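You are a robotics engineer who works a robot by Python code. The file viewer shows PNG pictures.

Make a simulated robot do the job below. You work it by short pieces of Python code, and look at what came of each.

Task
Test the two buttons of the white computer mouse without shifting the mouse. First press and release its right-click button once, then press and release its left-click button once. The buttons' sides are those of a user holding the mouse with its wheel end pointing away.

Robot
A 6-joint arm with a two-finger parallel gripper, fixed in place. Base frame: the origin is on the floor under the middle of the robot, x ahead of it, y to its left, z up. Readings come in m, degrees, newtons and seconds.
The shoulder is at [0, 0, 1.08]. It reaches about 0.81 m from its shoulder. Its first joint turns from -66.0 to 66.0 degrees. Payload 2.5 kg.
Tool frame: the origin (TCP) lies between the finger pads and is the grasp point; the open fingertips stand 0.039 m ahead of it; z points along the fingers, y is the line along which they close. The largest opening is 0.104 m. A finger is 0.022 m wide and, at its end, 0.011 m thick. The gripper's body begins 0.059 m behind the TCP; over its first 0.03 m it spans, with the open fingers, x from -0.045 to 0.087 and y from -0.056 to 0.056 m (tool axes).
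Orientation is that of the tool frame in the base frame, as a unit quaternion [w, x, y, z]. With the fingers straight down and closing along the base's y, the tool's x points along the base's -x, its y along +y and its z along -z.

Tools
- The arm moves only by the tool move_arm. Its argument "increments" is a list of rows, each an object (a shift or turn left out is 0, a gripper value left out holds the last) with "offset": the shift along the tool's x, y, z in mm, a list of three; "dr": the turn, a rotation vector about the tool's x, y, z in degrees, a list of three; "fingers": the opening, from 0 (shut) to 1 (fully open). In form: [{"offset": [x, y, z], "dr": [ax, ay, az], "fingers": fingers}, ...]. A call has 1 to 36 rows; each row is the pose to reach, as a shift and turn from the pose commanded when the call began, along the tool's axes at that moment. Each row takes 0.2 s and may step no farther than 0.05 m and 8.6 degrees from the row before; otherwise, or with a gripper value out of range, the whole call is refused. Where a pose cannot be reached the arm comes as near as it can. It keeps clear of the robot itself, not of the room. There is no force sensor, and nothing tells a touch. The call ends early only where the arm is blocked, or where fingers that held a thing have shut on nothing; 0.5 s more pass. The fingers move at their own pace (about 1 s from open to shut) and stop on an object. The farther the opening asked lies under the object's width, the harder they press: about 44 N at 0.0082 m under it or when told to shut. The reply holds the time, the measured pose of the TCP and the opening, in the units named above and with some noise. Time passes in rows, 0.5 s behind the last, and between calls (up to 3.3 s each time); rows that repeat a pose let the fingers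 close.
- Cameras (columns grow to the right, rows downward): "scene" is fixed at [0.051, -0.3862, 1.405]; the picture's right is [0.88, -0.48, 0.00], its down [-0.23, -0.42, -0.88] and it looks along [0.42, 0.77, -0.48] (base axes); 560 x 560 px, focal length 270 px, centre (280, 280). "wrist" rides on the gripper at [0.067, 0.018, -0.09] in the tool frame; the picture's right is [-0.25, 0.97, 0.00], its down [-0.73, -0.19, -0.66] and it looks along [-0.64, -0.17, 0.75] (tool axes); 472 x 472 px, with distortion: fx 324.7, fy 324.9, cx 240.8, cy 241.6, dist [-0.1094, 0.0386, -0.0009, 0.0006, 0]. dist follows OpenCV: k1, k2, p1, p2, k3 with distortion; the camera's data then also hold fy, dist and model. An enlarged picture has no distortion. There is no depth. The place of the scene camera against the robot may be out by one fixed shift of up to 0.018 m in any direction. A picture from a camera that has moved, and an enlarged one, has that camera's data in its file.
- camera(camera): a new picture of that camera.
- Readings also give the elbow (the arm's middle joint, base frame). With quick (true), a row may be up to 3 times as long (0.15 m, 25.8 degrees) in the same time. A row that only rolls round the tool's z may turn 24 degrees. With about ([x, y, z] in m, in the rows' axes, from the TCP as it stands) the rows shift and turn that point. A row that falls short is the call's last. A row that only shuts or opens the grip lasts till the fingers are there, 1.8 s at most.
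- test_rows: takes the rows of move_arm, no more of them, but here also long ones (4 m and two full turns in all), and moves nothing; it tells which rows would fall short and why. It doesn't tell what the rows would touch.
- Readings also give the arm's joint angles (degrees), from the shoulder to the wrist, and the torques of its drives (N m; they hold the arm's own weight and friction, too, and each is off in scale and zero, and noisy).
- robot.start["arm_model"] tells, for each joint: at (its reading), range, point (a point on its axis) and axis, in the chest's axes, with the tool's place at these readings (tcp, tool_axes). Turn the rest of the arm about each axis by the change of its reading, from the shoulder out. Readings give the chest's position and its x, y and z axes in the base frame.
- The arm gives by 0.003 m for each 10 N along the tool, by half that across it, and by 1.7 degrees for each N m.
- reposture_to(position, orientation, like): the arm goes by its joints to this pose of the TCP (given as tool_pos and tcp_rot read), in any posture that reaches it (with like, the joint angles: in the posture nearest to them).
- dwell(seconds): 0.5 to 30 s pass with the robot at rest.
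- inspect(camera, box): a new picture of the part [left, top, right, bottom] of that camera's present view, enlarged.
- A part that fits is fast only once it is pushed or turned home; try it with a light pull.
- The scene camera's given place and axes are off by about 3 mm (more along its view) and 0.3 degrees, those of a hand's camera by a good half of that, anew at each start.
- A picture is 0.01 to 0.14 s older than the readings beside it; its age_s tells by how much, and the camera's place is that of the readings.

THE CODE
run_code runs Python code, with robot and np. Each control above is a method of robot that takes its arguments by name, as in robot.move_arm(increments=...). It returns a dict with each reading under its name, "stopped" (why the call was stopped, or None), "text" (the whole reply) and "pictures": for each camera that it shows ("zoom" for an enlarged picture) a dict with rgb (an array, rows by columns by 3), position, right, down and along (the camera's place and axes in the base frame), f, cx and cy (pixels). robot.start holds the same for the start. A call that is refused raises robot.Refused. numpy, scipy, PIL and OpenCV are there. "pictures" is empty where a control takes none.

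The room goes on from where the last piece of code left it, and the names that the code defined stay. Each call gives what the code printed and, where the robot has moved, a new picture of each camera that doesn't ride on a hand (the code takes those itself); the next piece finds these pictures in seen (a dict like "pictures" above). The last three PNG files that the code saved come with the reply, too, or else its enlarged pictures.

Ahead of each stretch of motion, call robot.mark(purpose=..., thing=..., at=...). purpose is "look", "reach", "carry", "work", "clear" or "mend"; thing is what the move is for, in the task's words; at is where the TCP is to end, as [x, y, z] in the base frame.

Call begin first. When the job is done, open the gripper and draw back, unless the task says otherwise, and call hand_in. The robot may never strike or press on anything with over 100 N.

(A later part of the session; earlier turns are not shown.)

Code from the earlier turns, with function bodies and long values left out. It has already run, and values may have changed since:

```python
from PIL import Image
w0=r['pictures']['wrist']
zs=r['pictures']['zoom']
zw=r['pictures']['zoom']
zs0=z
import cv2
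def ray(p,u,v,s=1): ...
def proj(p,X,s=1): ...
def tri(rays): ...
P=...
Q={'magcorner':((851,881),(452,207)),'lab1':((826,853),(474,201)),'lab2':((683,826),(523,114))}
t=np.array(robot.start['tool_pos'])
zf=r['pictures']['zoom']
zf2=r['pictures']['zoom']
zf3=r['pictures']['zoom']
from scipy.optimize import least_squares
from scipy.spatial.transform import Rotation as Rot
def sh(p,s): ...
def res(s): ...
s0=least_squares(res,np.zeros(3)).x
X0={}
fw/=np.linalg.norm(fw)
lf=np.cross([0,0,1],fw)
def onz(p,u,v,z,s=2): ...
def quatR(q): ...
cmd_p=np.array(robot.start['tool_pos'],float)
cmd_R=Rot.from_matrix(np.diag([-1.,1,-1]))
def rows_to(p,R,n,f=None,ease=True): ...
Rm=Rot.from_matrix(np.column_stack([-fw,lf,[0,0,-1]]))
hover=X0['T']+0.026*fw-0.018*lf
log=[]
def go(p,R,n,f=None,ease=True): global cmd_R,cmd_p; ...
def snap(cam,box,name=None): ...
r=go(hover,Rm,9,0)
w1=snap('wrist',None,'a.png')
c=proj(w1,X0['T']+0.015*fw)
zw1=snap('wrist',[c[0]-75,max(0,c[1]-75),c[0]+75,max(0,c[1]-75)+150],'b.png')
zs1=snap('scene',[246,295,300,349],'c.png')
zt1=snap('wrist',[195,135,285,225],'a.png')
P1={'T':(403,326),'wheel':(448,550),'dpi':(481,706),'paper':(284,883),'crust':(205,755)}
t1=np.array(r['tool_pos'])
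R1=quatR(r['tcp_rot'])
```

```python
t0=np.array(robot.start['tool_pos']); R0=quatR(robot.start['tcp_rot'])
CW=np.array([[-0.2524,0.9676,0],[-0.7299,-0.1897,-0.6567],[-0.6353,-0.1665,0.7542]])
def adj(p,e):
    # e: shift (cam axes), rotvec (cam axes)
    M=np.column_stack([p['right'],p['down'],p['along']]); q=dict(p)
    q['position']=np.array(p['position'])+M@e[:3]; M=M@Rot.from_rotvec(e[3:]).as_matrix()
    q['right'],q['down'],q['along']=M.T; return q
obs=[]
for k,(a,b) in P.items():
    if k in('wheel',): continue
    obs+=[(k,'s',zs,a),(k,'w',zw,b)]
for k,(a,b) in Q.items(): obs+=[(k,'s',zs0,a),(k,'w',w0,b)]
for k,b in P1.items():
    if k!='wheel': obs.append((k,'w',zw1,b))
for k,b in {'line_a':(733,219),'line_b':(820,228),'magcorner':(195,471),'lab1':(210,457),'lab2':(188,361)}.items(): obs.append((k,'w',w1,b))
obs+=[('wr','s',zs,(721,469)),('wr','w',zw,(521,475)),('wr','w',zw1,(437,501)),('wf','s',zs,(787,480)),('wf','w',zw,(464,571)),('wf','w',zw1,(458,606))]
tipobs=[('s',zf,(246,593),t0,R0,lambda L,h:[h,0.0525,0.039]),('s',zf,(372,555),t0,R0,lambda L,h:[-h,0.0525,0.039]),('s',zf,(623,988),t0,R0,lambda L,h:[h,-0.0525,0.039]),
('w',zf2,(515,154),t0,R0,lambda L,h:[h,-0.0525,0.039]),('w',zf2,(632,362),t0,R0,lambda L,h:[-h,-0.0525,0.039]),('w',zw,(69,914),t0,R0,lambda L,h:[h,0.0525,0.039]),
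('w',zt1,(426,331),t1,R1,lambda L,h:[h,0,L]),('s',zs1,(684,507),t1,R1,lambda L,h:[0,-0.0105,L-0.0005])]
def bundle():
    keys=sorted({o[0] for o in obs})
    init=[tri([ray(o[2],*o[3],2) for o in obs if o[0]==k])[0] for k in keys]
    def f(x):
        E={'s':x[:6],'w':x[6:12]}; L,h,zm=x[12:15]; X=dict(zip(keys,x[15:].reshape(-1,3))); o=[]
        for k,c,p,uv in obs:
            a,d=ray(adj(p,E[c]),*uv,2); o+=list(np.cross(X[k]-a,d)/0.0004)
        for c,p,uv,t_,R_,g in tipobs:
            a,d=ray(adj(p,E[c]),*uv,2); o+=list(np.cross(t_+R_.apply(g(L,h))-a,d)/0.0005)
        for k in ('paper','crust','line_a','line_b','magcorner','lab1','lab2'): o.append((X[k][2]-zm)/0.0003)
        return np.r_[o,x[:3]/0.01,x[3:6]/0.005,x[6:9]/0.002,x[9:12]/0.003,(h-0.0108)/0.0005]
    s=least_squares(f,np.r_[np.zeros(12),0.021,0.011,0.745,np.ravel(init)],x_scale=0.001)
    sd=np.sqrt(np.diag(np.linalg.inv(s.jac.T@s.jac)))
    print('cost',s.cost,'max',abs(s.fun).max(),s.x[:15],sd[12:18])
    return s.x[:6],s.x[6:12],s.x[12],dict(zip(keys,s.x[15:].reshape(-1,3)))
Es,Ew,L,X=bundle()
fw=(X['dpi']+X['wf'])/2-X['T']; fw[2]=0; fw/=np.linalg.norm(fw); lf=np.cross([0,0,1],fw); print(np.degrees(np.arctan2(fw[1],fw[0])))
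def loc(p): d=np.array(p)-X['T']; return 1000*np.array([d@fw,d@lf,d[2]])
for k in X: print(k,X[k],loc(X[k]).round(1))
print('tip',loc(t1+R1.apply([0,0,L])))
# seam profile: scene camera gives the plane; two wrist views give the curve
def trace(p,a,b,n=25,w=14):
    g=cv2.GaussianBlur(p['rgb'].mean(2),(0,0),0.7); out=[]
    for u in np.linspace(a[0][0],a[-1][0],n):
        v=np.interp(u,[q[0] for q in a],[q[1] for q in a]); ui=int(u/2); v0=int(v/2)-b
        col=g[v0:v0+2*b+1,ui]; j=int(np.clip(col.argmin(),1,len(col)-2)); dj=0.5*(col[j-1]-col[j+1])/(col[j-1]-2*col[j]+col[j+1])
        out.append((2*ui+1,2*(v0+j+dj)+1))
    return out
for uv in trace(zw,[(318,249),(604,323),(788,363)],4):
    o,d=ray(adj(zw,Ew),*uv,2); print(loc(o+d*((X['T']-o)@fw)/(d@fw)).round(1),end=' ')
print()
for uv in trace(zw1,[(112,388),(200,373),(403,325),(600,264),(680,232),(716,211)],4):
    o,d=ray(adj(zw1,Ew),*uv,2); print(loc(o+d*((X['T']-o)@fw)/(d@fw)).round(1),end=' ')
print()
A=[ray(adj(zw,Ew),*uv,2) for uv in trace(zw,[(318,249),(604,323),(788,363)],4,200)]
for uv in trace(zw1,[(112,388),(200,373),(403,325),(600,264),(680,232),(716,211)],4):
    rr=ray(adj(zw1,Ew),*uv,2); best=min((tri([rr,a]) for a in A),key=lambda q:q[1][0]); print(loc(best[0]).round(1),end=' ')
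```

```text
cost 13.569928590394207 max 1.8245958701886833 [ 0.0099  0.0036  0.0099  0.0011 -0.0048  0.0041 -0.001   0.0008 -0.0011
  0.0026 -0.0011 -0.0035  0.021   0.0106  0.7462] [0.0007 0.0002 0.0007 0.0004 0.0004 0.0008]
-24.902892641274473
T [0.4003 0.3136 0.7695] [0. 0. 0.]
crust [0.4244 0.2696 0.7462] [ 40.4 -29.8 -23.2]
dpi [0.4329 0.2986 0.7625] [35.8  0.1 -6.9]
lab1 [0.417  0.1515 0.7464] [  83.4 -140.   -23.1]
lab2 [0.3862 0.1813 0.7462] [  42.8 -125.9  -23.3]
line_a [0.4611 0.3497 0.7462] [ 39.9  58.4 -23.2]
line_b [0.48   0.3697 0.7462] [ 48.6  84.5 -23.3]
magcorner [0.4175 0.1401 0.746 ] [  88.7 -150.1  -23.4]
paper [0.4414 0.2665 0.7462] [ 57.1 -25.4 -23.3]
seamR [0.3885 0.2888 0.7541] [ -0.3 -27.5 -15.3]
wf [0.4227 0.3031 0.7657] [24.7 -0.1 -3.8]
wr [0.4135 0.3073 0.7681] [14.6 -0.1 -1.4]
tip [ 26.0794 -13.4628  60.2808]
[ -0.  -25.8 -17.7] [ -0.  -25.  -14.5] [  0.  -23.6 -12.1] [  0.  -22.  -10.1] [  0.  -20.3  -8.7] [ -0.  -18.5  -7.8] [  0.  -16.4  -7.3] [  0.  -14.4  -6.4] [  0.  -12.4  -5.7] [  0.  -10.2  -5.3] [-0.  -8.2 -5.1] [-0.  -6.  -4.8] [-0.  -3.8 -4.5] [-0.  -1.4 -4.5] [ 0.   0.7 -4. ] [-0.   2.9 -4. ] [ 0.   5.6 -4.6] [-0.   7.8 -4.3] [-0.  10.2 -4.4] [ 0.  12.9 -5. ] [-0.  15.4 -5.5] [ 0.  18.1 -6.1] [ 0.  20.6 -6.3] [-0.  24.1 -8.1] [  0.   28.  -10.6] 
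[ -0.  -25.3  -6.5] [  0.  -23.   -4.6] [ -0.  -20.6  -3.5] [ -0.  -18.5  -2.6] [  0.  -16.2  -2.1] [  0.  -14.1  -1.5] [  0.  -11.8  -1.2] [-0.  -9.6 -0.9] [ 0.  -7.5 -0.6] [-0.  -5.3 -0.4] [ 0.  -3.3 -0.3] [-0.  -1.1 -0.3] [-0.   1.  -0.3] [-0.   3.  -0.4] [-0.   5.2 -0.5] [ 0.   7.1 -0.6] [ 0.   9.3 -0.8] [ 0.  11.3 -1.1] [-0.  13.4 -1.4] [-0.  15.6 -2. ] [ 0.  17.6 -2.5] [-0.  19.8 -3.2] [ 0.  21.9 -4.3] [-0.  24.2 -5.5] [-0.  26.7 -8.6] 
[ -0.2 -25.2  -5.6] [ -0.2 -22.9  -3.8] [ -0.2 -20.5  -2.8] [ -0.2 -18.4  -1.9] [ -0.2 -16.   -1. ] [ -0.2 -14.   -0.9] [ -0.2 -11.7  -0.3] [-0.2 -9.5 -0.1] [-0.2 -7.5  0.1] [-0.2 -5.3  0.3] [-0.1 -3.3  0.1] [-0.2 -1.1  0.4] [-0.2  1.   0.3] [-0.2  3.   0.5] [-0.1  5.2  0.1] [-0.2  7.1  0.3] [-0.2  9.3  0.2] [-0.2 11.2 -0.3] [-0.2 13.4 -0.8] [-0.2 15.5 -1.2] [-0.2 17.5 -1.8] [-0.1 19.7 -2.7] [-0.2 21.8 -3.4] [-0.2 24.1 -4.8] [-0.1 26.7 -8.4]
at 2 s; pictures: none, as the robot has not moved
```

```python
def W(a,b,c): return X['T']+(a*fw+b*lf+np.array([0,0,c]))/1000
tipnow=t1+R1.apply([0,0,L])
tgt=cmd_p+(W(26,-17.5,3.5)-tipnow)
robot.mark(purpose='reach',thing='right-click button of the white computer mouse',at=[float(x) for x in tgt])
r=go(tgt,Rm,6)
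t2=np.array(r['tool_pos']); R2=quatR(r['tcp_rot']); print(cmd_p, loc(t2+R2.apply([0,0,L])))
WB=[195,95,335,235]; SB=[256,312,296,352]
zw2=snap('wrist',WB,'a.png')
zs2=snap('scene',SB,'b.png')
for k in('T','wr','wf','dpi'): print(k,proj(adj(zw2,Ew),X[k],2),proj(adj(zs2,Es),X[k],2))
```

```text
clock: 3.8
tool_pos: [0.417, 0.2855, 0.7937]
tcp_rot: [-0.002, 0.214, 0.977, -0.001]
width: 0.0
joint angles: [-34.4, 65.6, 0.0, 74.2, -12.1, 47.0, 46.8]
joint torques: [-0.17, -12.7, 0.39, -3.47, 0.01, 0.04, 0.02]
elbow: [0.2551, 0.1776, 1.1894]
joints allow a turn about the tool's z of: [120.0, -220.0]
chest position: [-0.0002, 0.0, 1.0808]
chest axes: [[1.0, 0.0, 0.0], [0.0, 1.0, 0.0], [0.0, 0.0, 1.0]]
[0.4171 0.2857 0.7932] [ 26.8728 -18.4968   3.2808]
T [510.009  114.3091] [434.8839 479.449 ]
wr [554.2803 357.8602] [547.1252 483.4354]
wf [579.9602 492.0544] [624.7481 494.8173]
dpi [607.2358 617.7483] [709.9529 508.8801]
at 4 s; pictures: scene, a.png, b.png
```

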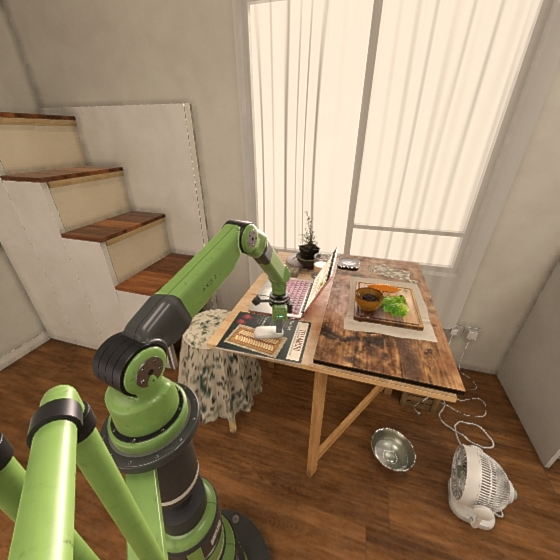

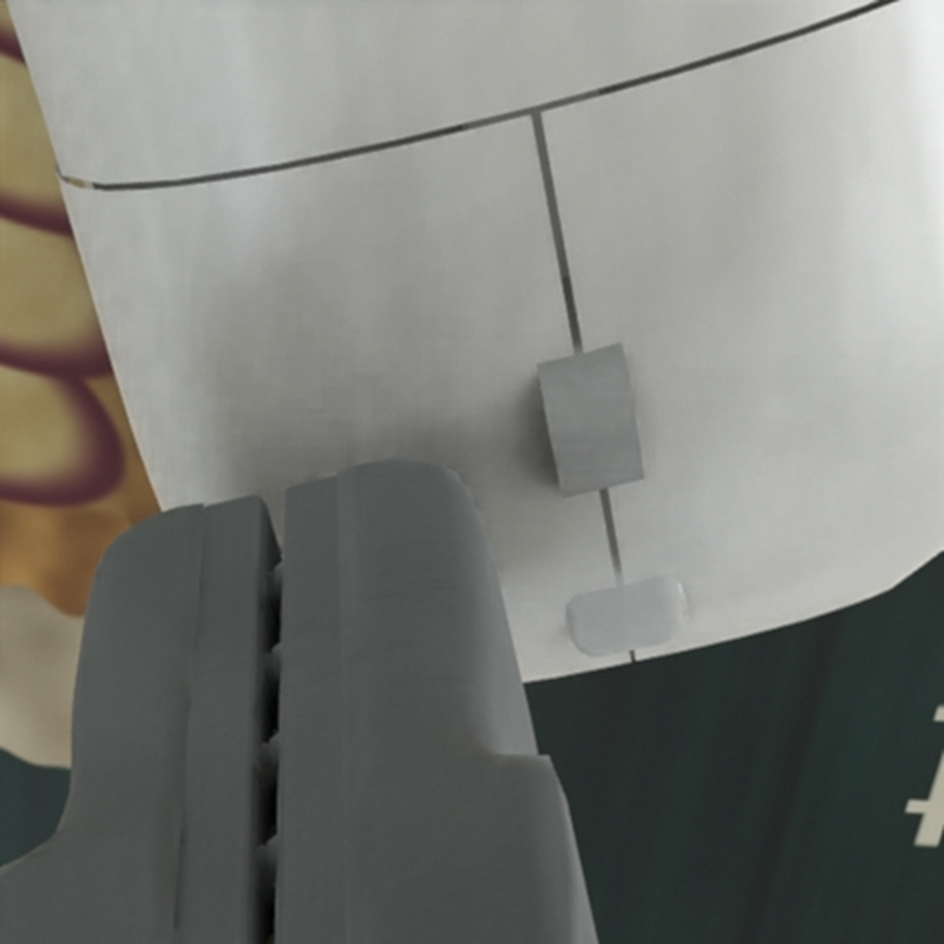

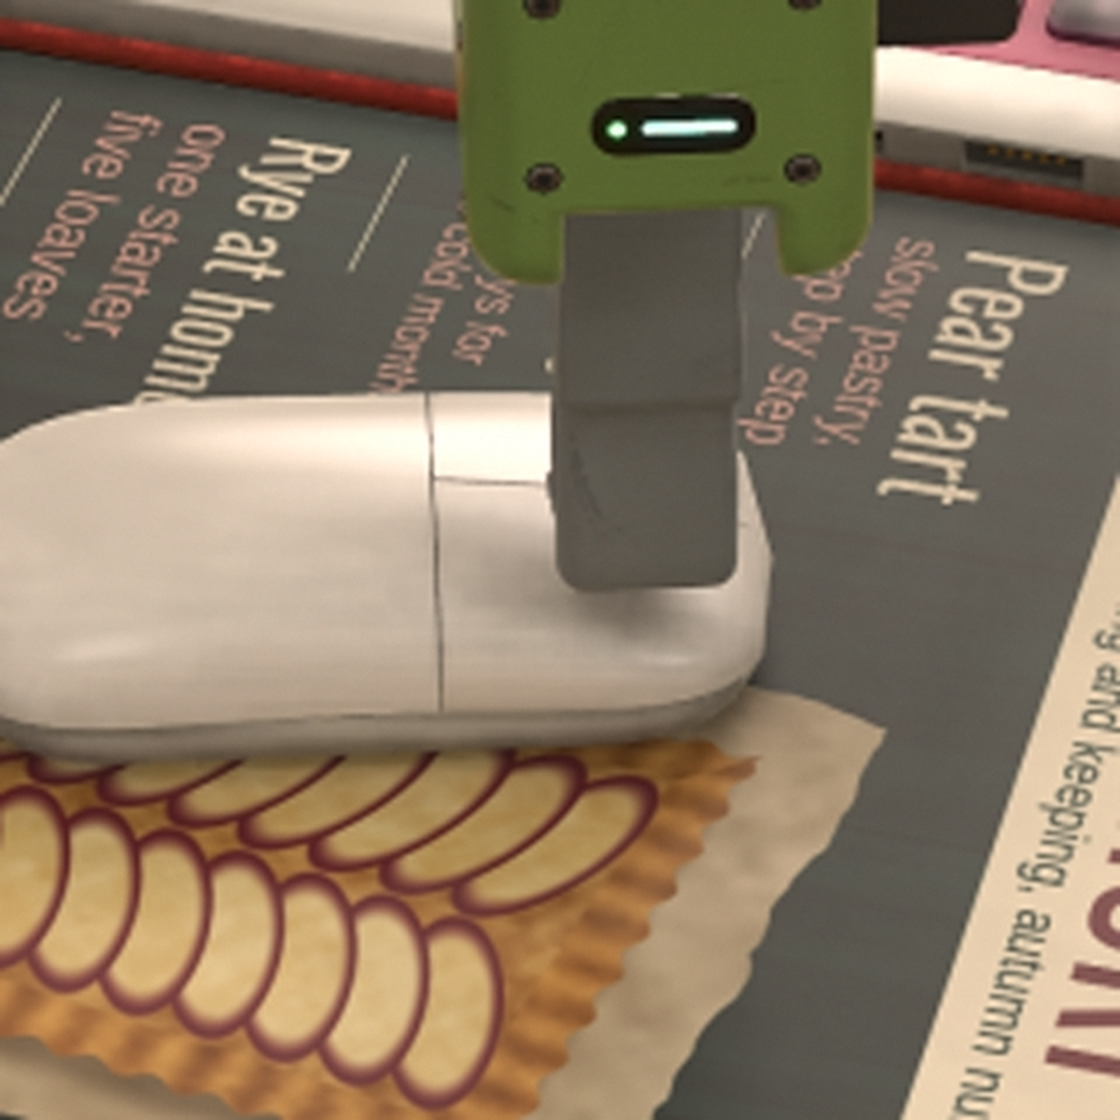

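```python
def tip_est(pw,feat,t_,R_,ps=None,uv=None):
    def f(d):
        o=[]
        for k,q in feat.items():
            a,dd=ray(adj(pw,Ew),*q,2); o+=list(np.cross(X[k]-(a+d),dd)/0.0003)
        if ps is not None:
            a,dd=ray(adj(ps,Es),*uv,2); o+=list(np.cross(t_+d+R_.apply([0,-0.0105,L-0.0005])-a,dd)/0.0003)
        return np.r_[o,d/0.002]
    d=least_squares(f,np.zeros(3),x_scale=0.001).x
    return d*1000,loc(t_+d+R_.apply([0,0,L]))
print(tip_est(zw2,{'T':(536,110),'wr':(578,353),'wf':(604,488),'dpi':(627,615)},t2,R2,zs2,(648,588)))
print(tip_est(zw1,{'T':(403,326),'wr':(437,501),'wf':(458,606),'dpi':(481,706)},t1,R1,zs1,(684,507)))
for p,t_,R_ in((zw,t0,R0),(zw1,t1,R1),(zw2,t2,R2)):
    print(R_.inv().apply(p['position']-t_),R_.inv().apply(p['along']))
def avg(cam,box,n=4):
    ps=[snap(cam,box) for _ in range(n)]; q=dict(ps[0]); q['rgb']=np.mean([p['rgb'] for p in ps],0).astype(np.uint8); return q
ref_s=avg('scene',SB); ref_w=avg('wrist',WB)
print(robot.camera(camera='wrist')['text'])
```

```text
(array([-1.3957, -0.8659,  1.7286]), array([ 25.9716, -19.8699,   5.0094]))
(array([ 0.1947, -0.0908, -0.4019]), array([ 26.2942, -13.4632,  59.8789]))
[ 0.0663  0.0186 -0.0902] [-0.6338 -0.1665  0.7555]
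[ 0.0653  0.0172 -0.0883] [-0.6341 -0.1688  0.7546]
[ 0.0665  0.0189 -0.0897] [-0.6348 -0.1646  0.755 ]
taken
at 4 s; pictures: 026_zoom.png, 027_zoom.png, 028_zoom.png
```

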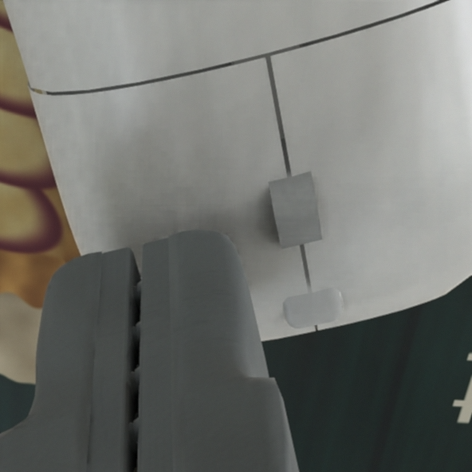

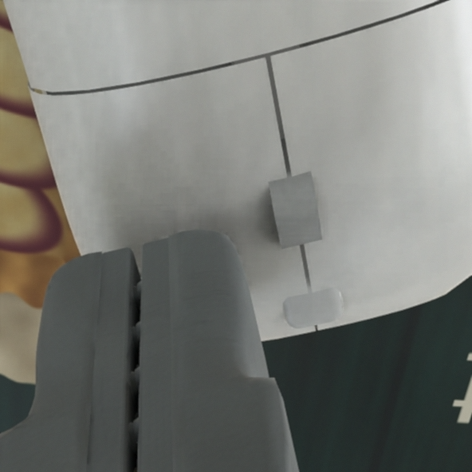

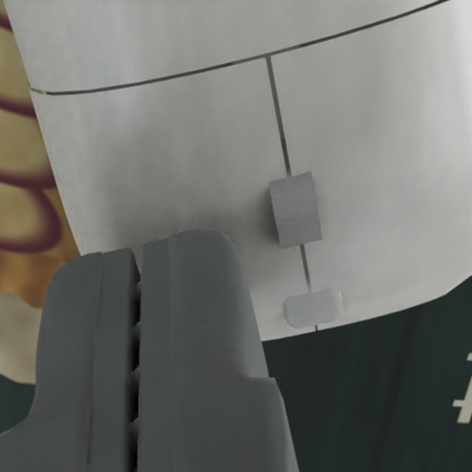

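```python
def path(pts):
    global cmd_p
    rows=[{'offset':[float(x) for x in cmd_R.inv().apply(np.array(p)-cmd_p)*1000]} for p in pts]
    r=robot.move_arm(increments=rows); cmd_p=np.array(pts[-1],float); log.append(r); print(r['text']); return r
Z=np.array([0,0,1.]); p2=cmd_p.copy()
pts=[p2+(a*lf-b*Z)/1000 for a,b in((0.6,1.5),(1.3,3.5),(1.5,5.5),(1.5,7),(1.5,8))]
robot.mark(purpose='work',thing='right-click button of the white computer mouse',at=[float(x) for x in pts[-1]])
r=path(pts)
def save(p,name): 
    h,w=p['rgb'].shape[:2]; Image.fromarray(p['rgb']).resize((2*w,2*h),Image.LANCZOS).save(name)
zw3=avg('wrist',WB); zs3=avg('scene',SB); save(zw3,'a.png'); save(zs3,'b.png')
def diff(a,b,name):
    d=a['rgb'].astype(float).mean(2)-b['rgb'].astype(float).mean(2)
    Image.fromarray(np.clip(128+3*d,0,255).astype(np.uint8)).resize((1120,1120)).save(name)
diff(zs3,ref_s,'c.png'); print(cmd_p)
```

```text
clock: 5.2
tool_pos: [0.4178, 0.2874, 0.787]
tcp_rot: [-0.002, 0.214, 0.977, -0.001]
width: 0.0
joint angles: [-34.5, 66.8, 0.0, 73.4, -11.9, 46.5, 46.9]
joint torques: [-0.02, -12.04, 0.43, -3.35, 0.05, 0.18, 0.0]
elbow: [0.2583, 0.1775, 1.1838]
joints allow a turn about the tool's z of: [120.0, -220.0]
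chest position: [-0.0002, 0.0, 1.0808]
chest axes: [[1.0, 0.0, 0.0], [0.0, 1.0, 0.0], [0.0, 0.0, 1.0]]
[0.4178 0.2871 0.7852]
at 5 s; pictures: scene, a.png, b.png, c.png
```

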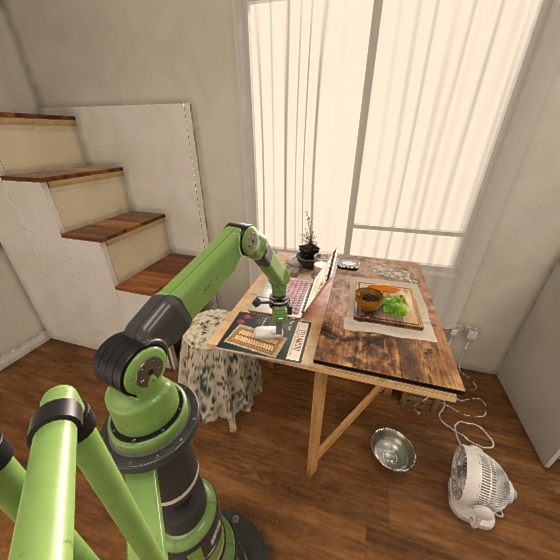

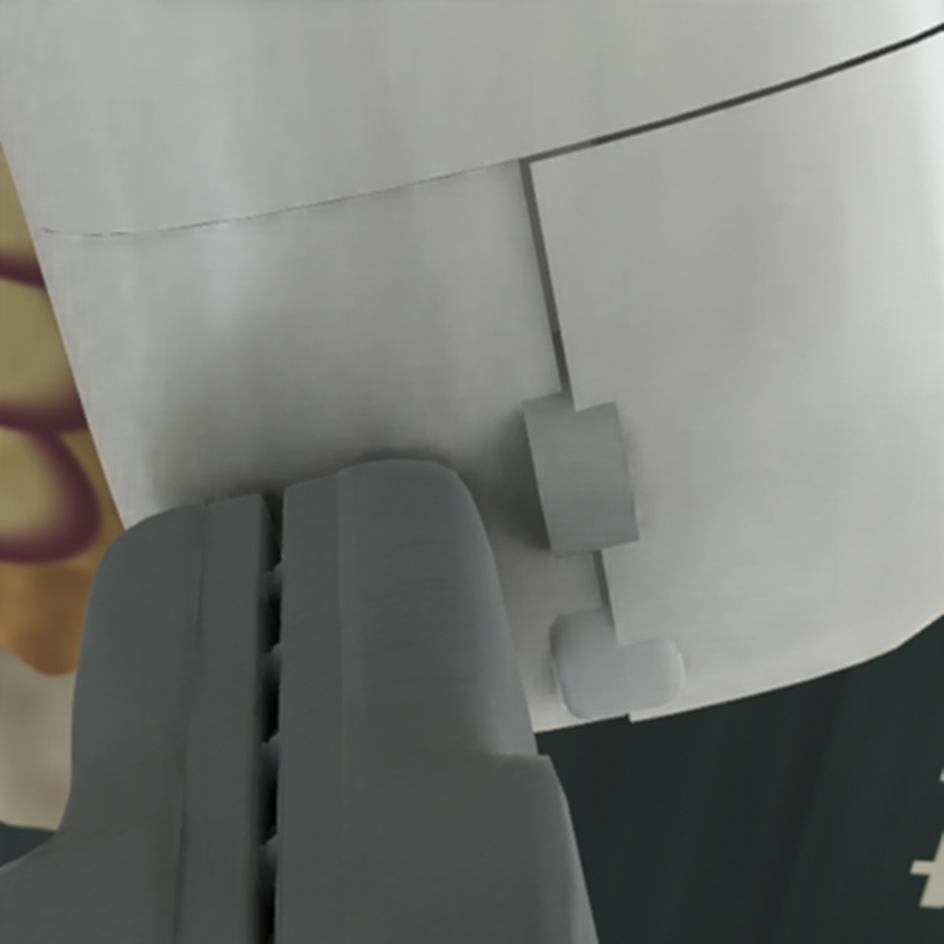

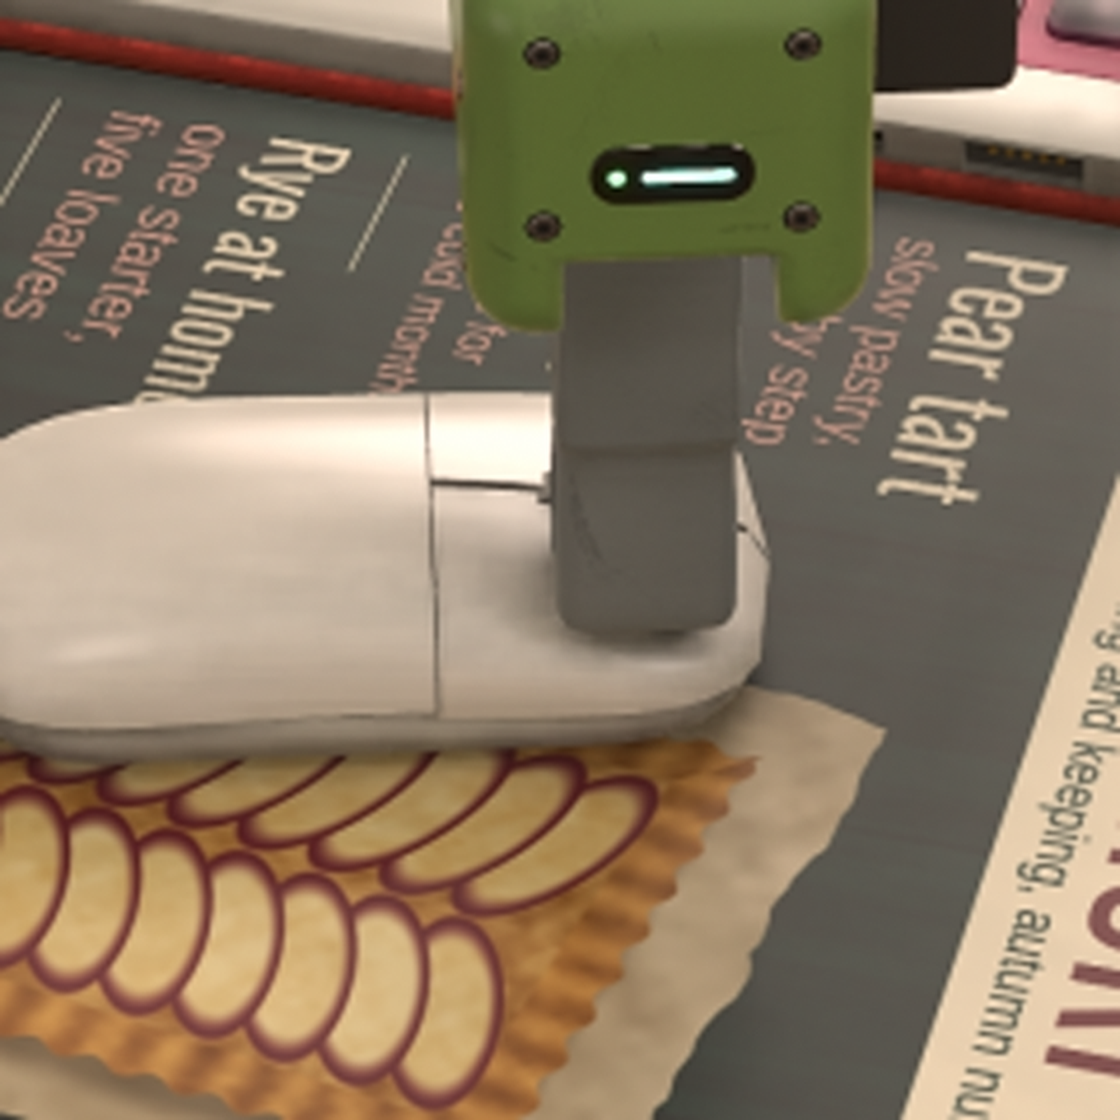

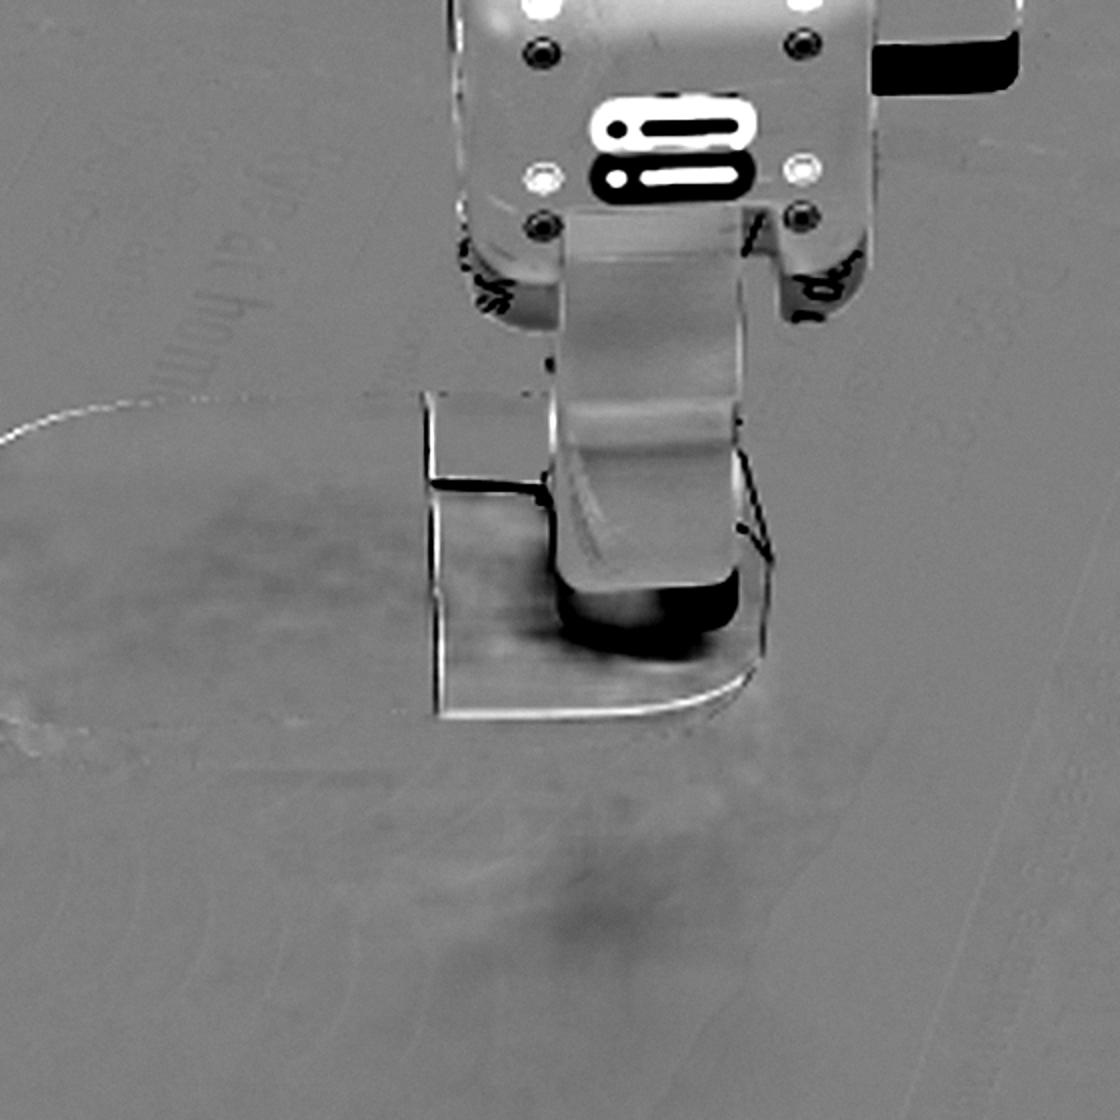

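```python
def shift(a,b,box):
    l,t_,r_,b_=[v//2 for v in box]
    A=a['rgb'].astype(np.float32).mean(2); B=b['rgb'].astype(np.float32).mean(2)
    m=cv2.matchTemplate(B,A[t_:b_,l:r_],cv2.TM_CCOEFF_NORMED); y,x=np.unravel_index(m.argmax(),m.shape)
    dx=0.5*(m[y,x-1]-m[y,x+1])/(m[y,x-1]-2*m[y,x]+m[y,x+1]); dy=0.5*(m[y-1,x]-m[y+1,x])/(m[y-1,x]-2*m[y,x]+m[y+1,x])
    return 2*np.array([x+dx-l,y+dy-t_]),m.max()
print('gripper',shift(ref_s,zs3,(510,80,830,200)))
g=t2+R2.apply([0,-0.05,-0.07]); a=adj(zs3,Es)
print(proj(a,g,2),'per mm down',proj(a,g-Z/1000,2)-proj(a,g,2),'per mm left',proj(a,g+lf/1000,2)-proj(a,g,2),'fw',proj(a,g+fw/1000,2)-proj(a,g,2))
a=adj(zw2,Ew)
for k in('T','wr','wf','dpi'):
    g=X[k]; print(k,'hand per mm down',proj(a,g+Z/1000,2)-proj(a,g,2),'left',proj(a,g-lf/1000,2)-proj(a,g,2),'fw',proj(a,g-fw/1000,2)-proj(a,g,2))
print('wheel',shift(ref_w,zw3,(590,330,660,500)))
print('seam',shift(ref_w,zw3,(546,40,720,130)))
print('right edge of button',shift(ref_s,zs3,(450,700,700,722)), proj(adj(zs3,Es),X['seamR']-Z/1000,2)-proj(adj(zs3,Es),X['seamR'],2))
zz=snap('wrist',[245,135,325,215],'a.png')
print([ (snap('wrist',None)['position']) for _ in range(3)], zw2['position'])
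```

```text
gripper (array([-0.4234, 48.7955]), np.float32(0.96147496))
[672.1203 203.4253] per mm down [0.0507 6.9403] per mm left [-0.5156 -5.2097] fw [ 8.584 -0.355]
T hand per mm down [1.2955 6.4789] left [-18.5692   4.7978] fw [ -3.5976 -18.8883]
wr hand per mm down [1.4619 7.4486] left [-17.0813   4.0708] fw [ -3.0673 -16.047 ]
wf hand per mm down [1.5192 7.7602] left [-16.0439   3.6469] fw [ -2.7499 -14.387 ]
dpi hand per mm down [1.5657 7.9234] left [-15.0086   3.2565] fw [ -2.4428 -12.8572]
wheel (array([-6.2565, 61.0039]), np.float32(0.9466595))
seam (array([ 2.0869, 48.0306]), np.float32(0.9944597))
right edge of button (array([-3.833 ,  6.4237]), np.float32(0.93795305)) [0.1605 6.0617]
[array([0.3649, 0.3314, 0.8751]), array([0.3649, 0.3314, 0.8751]), array([0.3649, 0.3314, 0.8751])] [0.3649 0.3306 0.8836]
at 5 s; pictures: a.png
```

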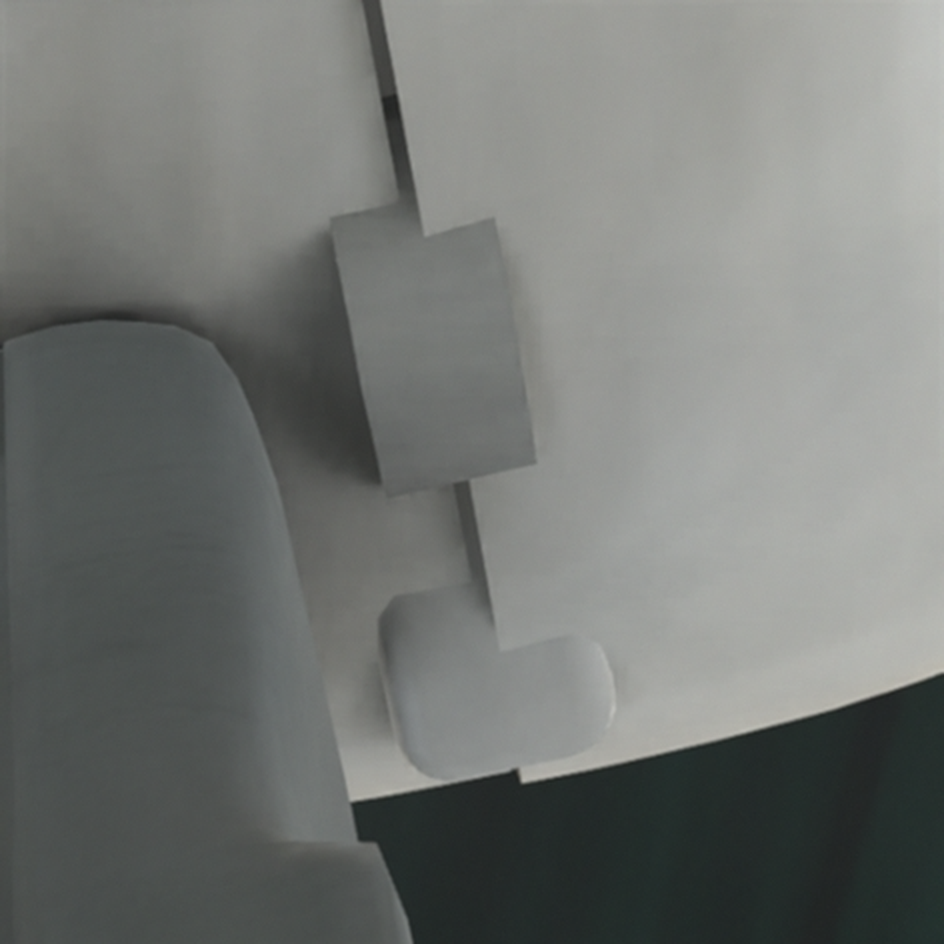

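```python
pts=[cmd_p-Z*0.0008,cmd_p-Z*0.0015]
robot.mark(purpose='work',thing='right-click button of the white computer mouse',at=[float(x) for x in pts[-1]])
r=path(pts)
zw4=avg('wrist',WB); zs4=avg('scene',SB); save(zw4,'a.png'); diff(zs4,ref_s,'b.png'); zz4=snap('wrist',[245,135,325,215],'c.png')
print('gripper',shift(zs3,zs4,(510,130,830,250)))
print('right edge of button',shift(ref_s,zs4,(450,700,700,722)))
print('wheel',shift(ref_w,zw4,(590,330,660,500)))
print('seam',shift(ref_w,zw4,(546,40,720,130)))
print('body',shift(ref_s,zs4,(390,380,480,450)),shift(ref_s,zs3,(390,380,480,450)))
```

```text
clock: 5.7
tool_pos: [0.4179, 0.2875, 0.7867]
tcp_rot: [-0.002, 0.214, 0.977, -0.001]
width: 0.0
joint angles: [-34.5, 66.9, 0.0, 73.3, -11.9, 46.5, 46.9]
joint torques: [-0.15, -11.3, 0.44, -2.83, 0.05, -0.14, 0.01]
elbow: [0.2583, 0.1775, 1.1838]
joints allow a turn about the tool's z of: [120.0, -220.0]
chest position: [-0.0002, 0.0, 1.0808]
chest axes: [[1.0, 0.0, 0.0001], [0.0, 1.0, 0.0], [-0.0001, 0.0, 1.0]]
gripper (array([1.1116, 0.3043]), np.float32(0.9871299))
right edge of button (array([-3.7796,  6.4265]), np.float32(0.93886375))
wheel (array([-6.3   , 61.8897]), np.float32(0.9483501))
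seam (array([ 3.8743, 47.9781]), np.float32(0.9939566))
body (array([-2.5416,  0.0822]), np.float32(0.98792994)) (array([-2.6676,  0.063 ]), np.float32(0.9875144))
at 6 s; pictures: scene, a.png, b.png, c.png
```

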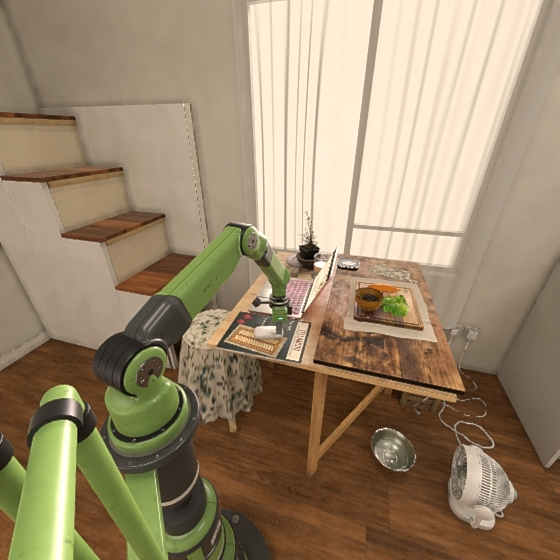

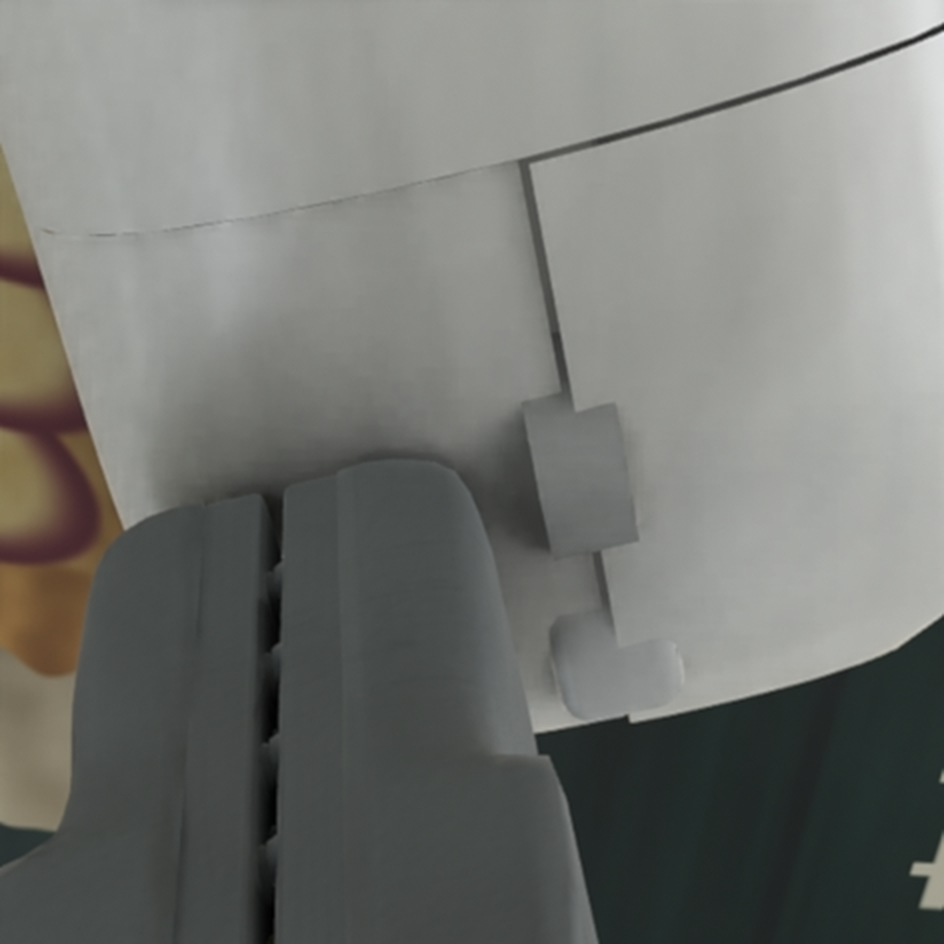

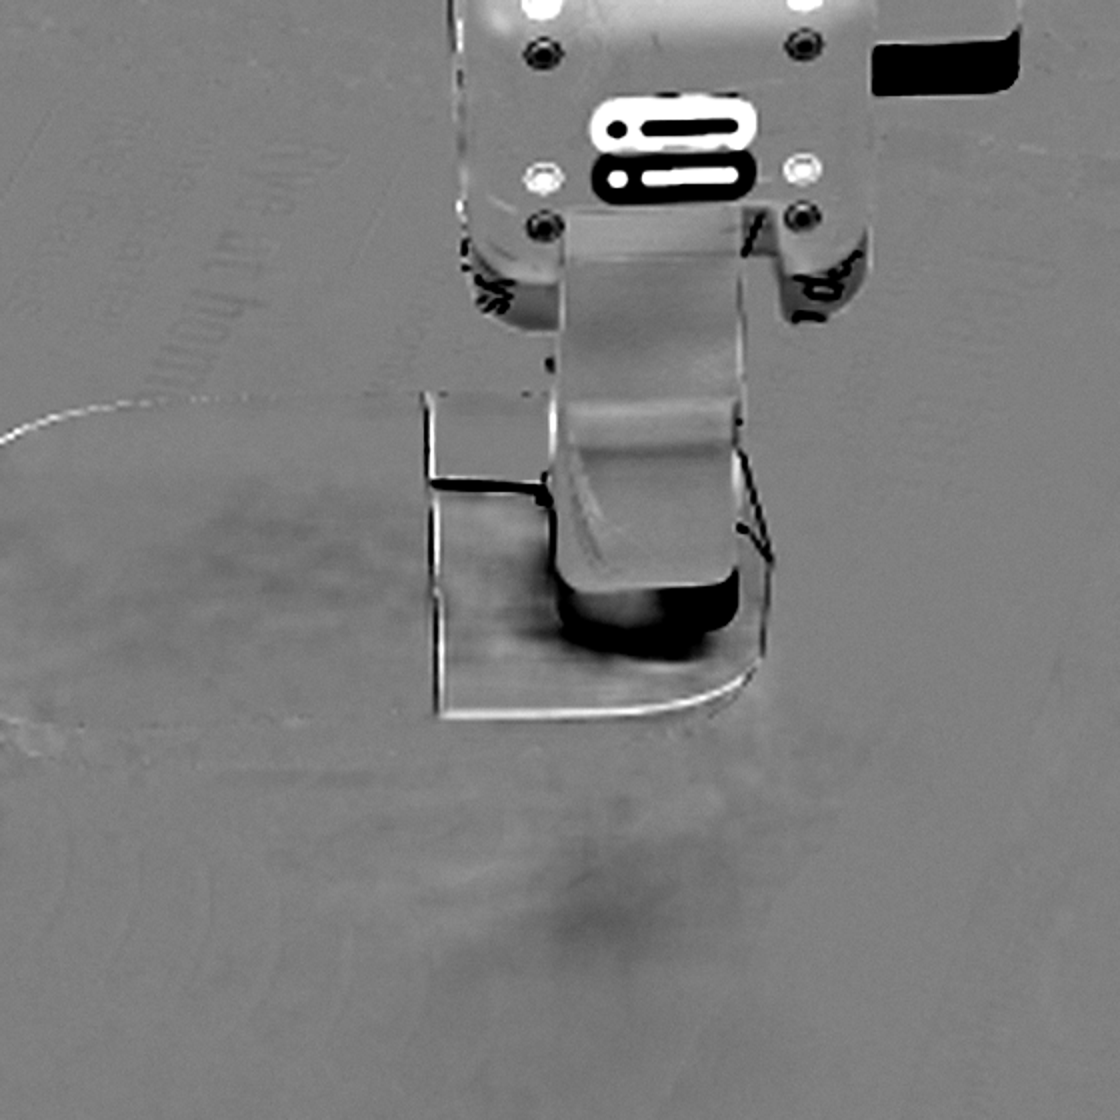

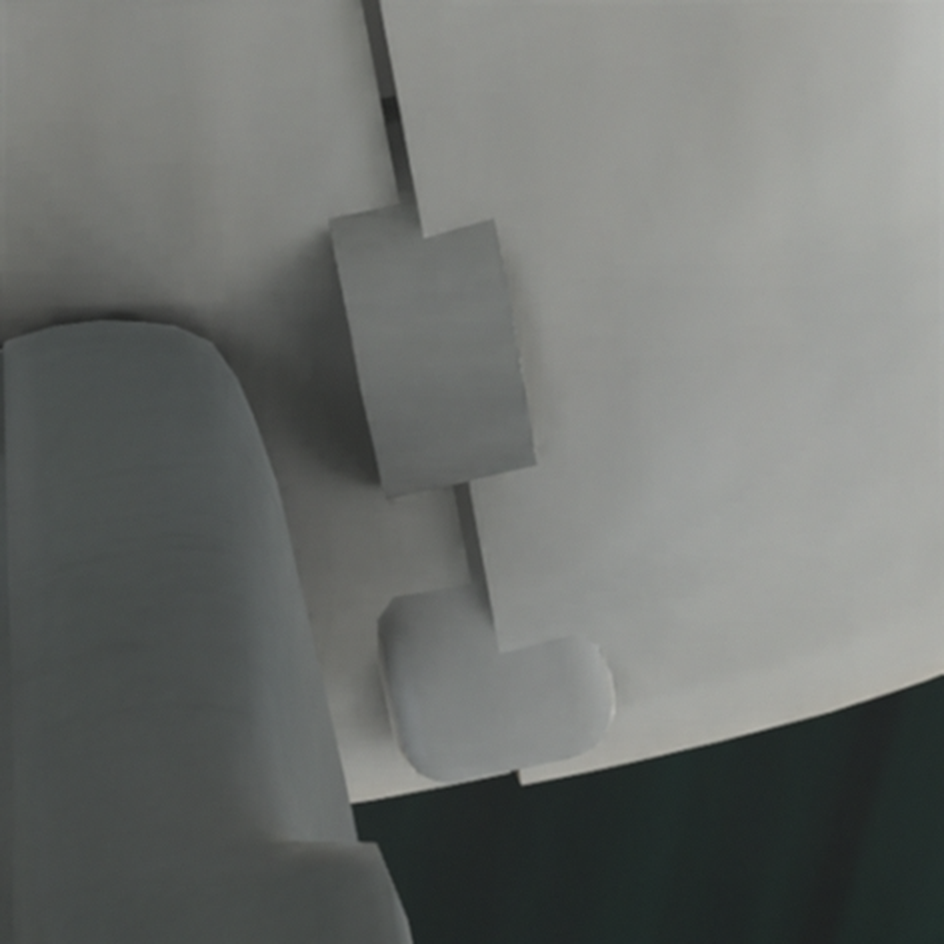

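```python
pR=cmd_p.copy()
pts=[pR+(a*lf+b*Z)/1000 for a,b in((0,3),(0,10),(3,18),(12,22),(25,22),(34.5,18),(37.5,13),(37.5,9.5))]
robot.mark(purpose='reach',thing='left-click button of the white computer mouse',at=[float(x) for x in pts[-1]])
r=path(pts)
t5=np.array(r['tool_pos']); R5=quatR(r['tcp_rot']); print(loc(t5+R5.apply([0,0,L])))
WB2=[130,110,280,260]
zw5=avg('wrist',WB2); zs5=avg('scene',SB); save(zw5,'a.png'); save(zs5,'b.png'); diff(zs5,ref_s,'c.png')
for k in('T','wr','wf','dpi'): print(k,proj(adj(zw5,Ew),X[k],2))
```

```text
clock: 7.7
tool_pos: [0.4338, 0.3216, 0.7946]
tcp_rot: [-0.002, 0.214, 0.977, -0.001]
width: 0.0
joint angles: [-36.5, 71.0, 0.0, 60.7, -15.0, 56.8, 46.0]
joint torques: [-0.06, -13.86, 0.22, -3.91, 0.08, 0.03, 0.09]
elbow: [0.2587, 0.1883, 1.1616]
joints allow a turn about the tool's z of: [120.0, -220.0]
chest position: [-0.0002, 0.0, 1.0808]
chest axes: [[1.0, 0.0, 0.0], [0.0, 1.0, 0.0], [0.0, 0.0, 1.0]]
[26.9098 21.3209  4.1808]
T [248.6567 164.3412]
wr [338.6746 368.7473]
wf [396.9105 480.7018]
dpi [456.7958 585.7971]
at 8 s; pictures: scene, a.png, b.png, c.png
```

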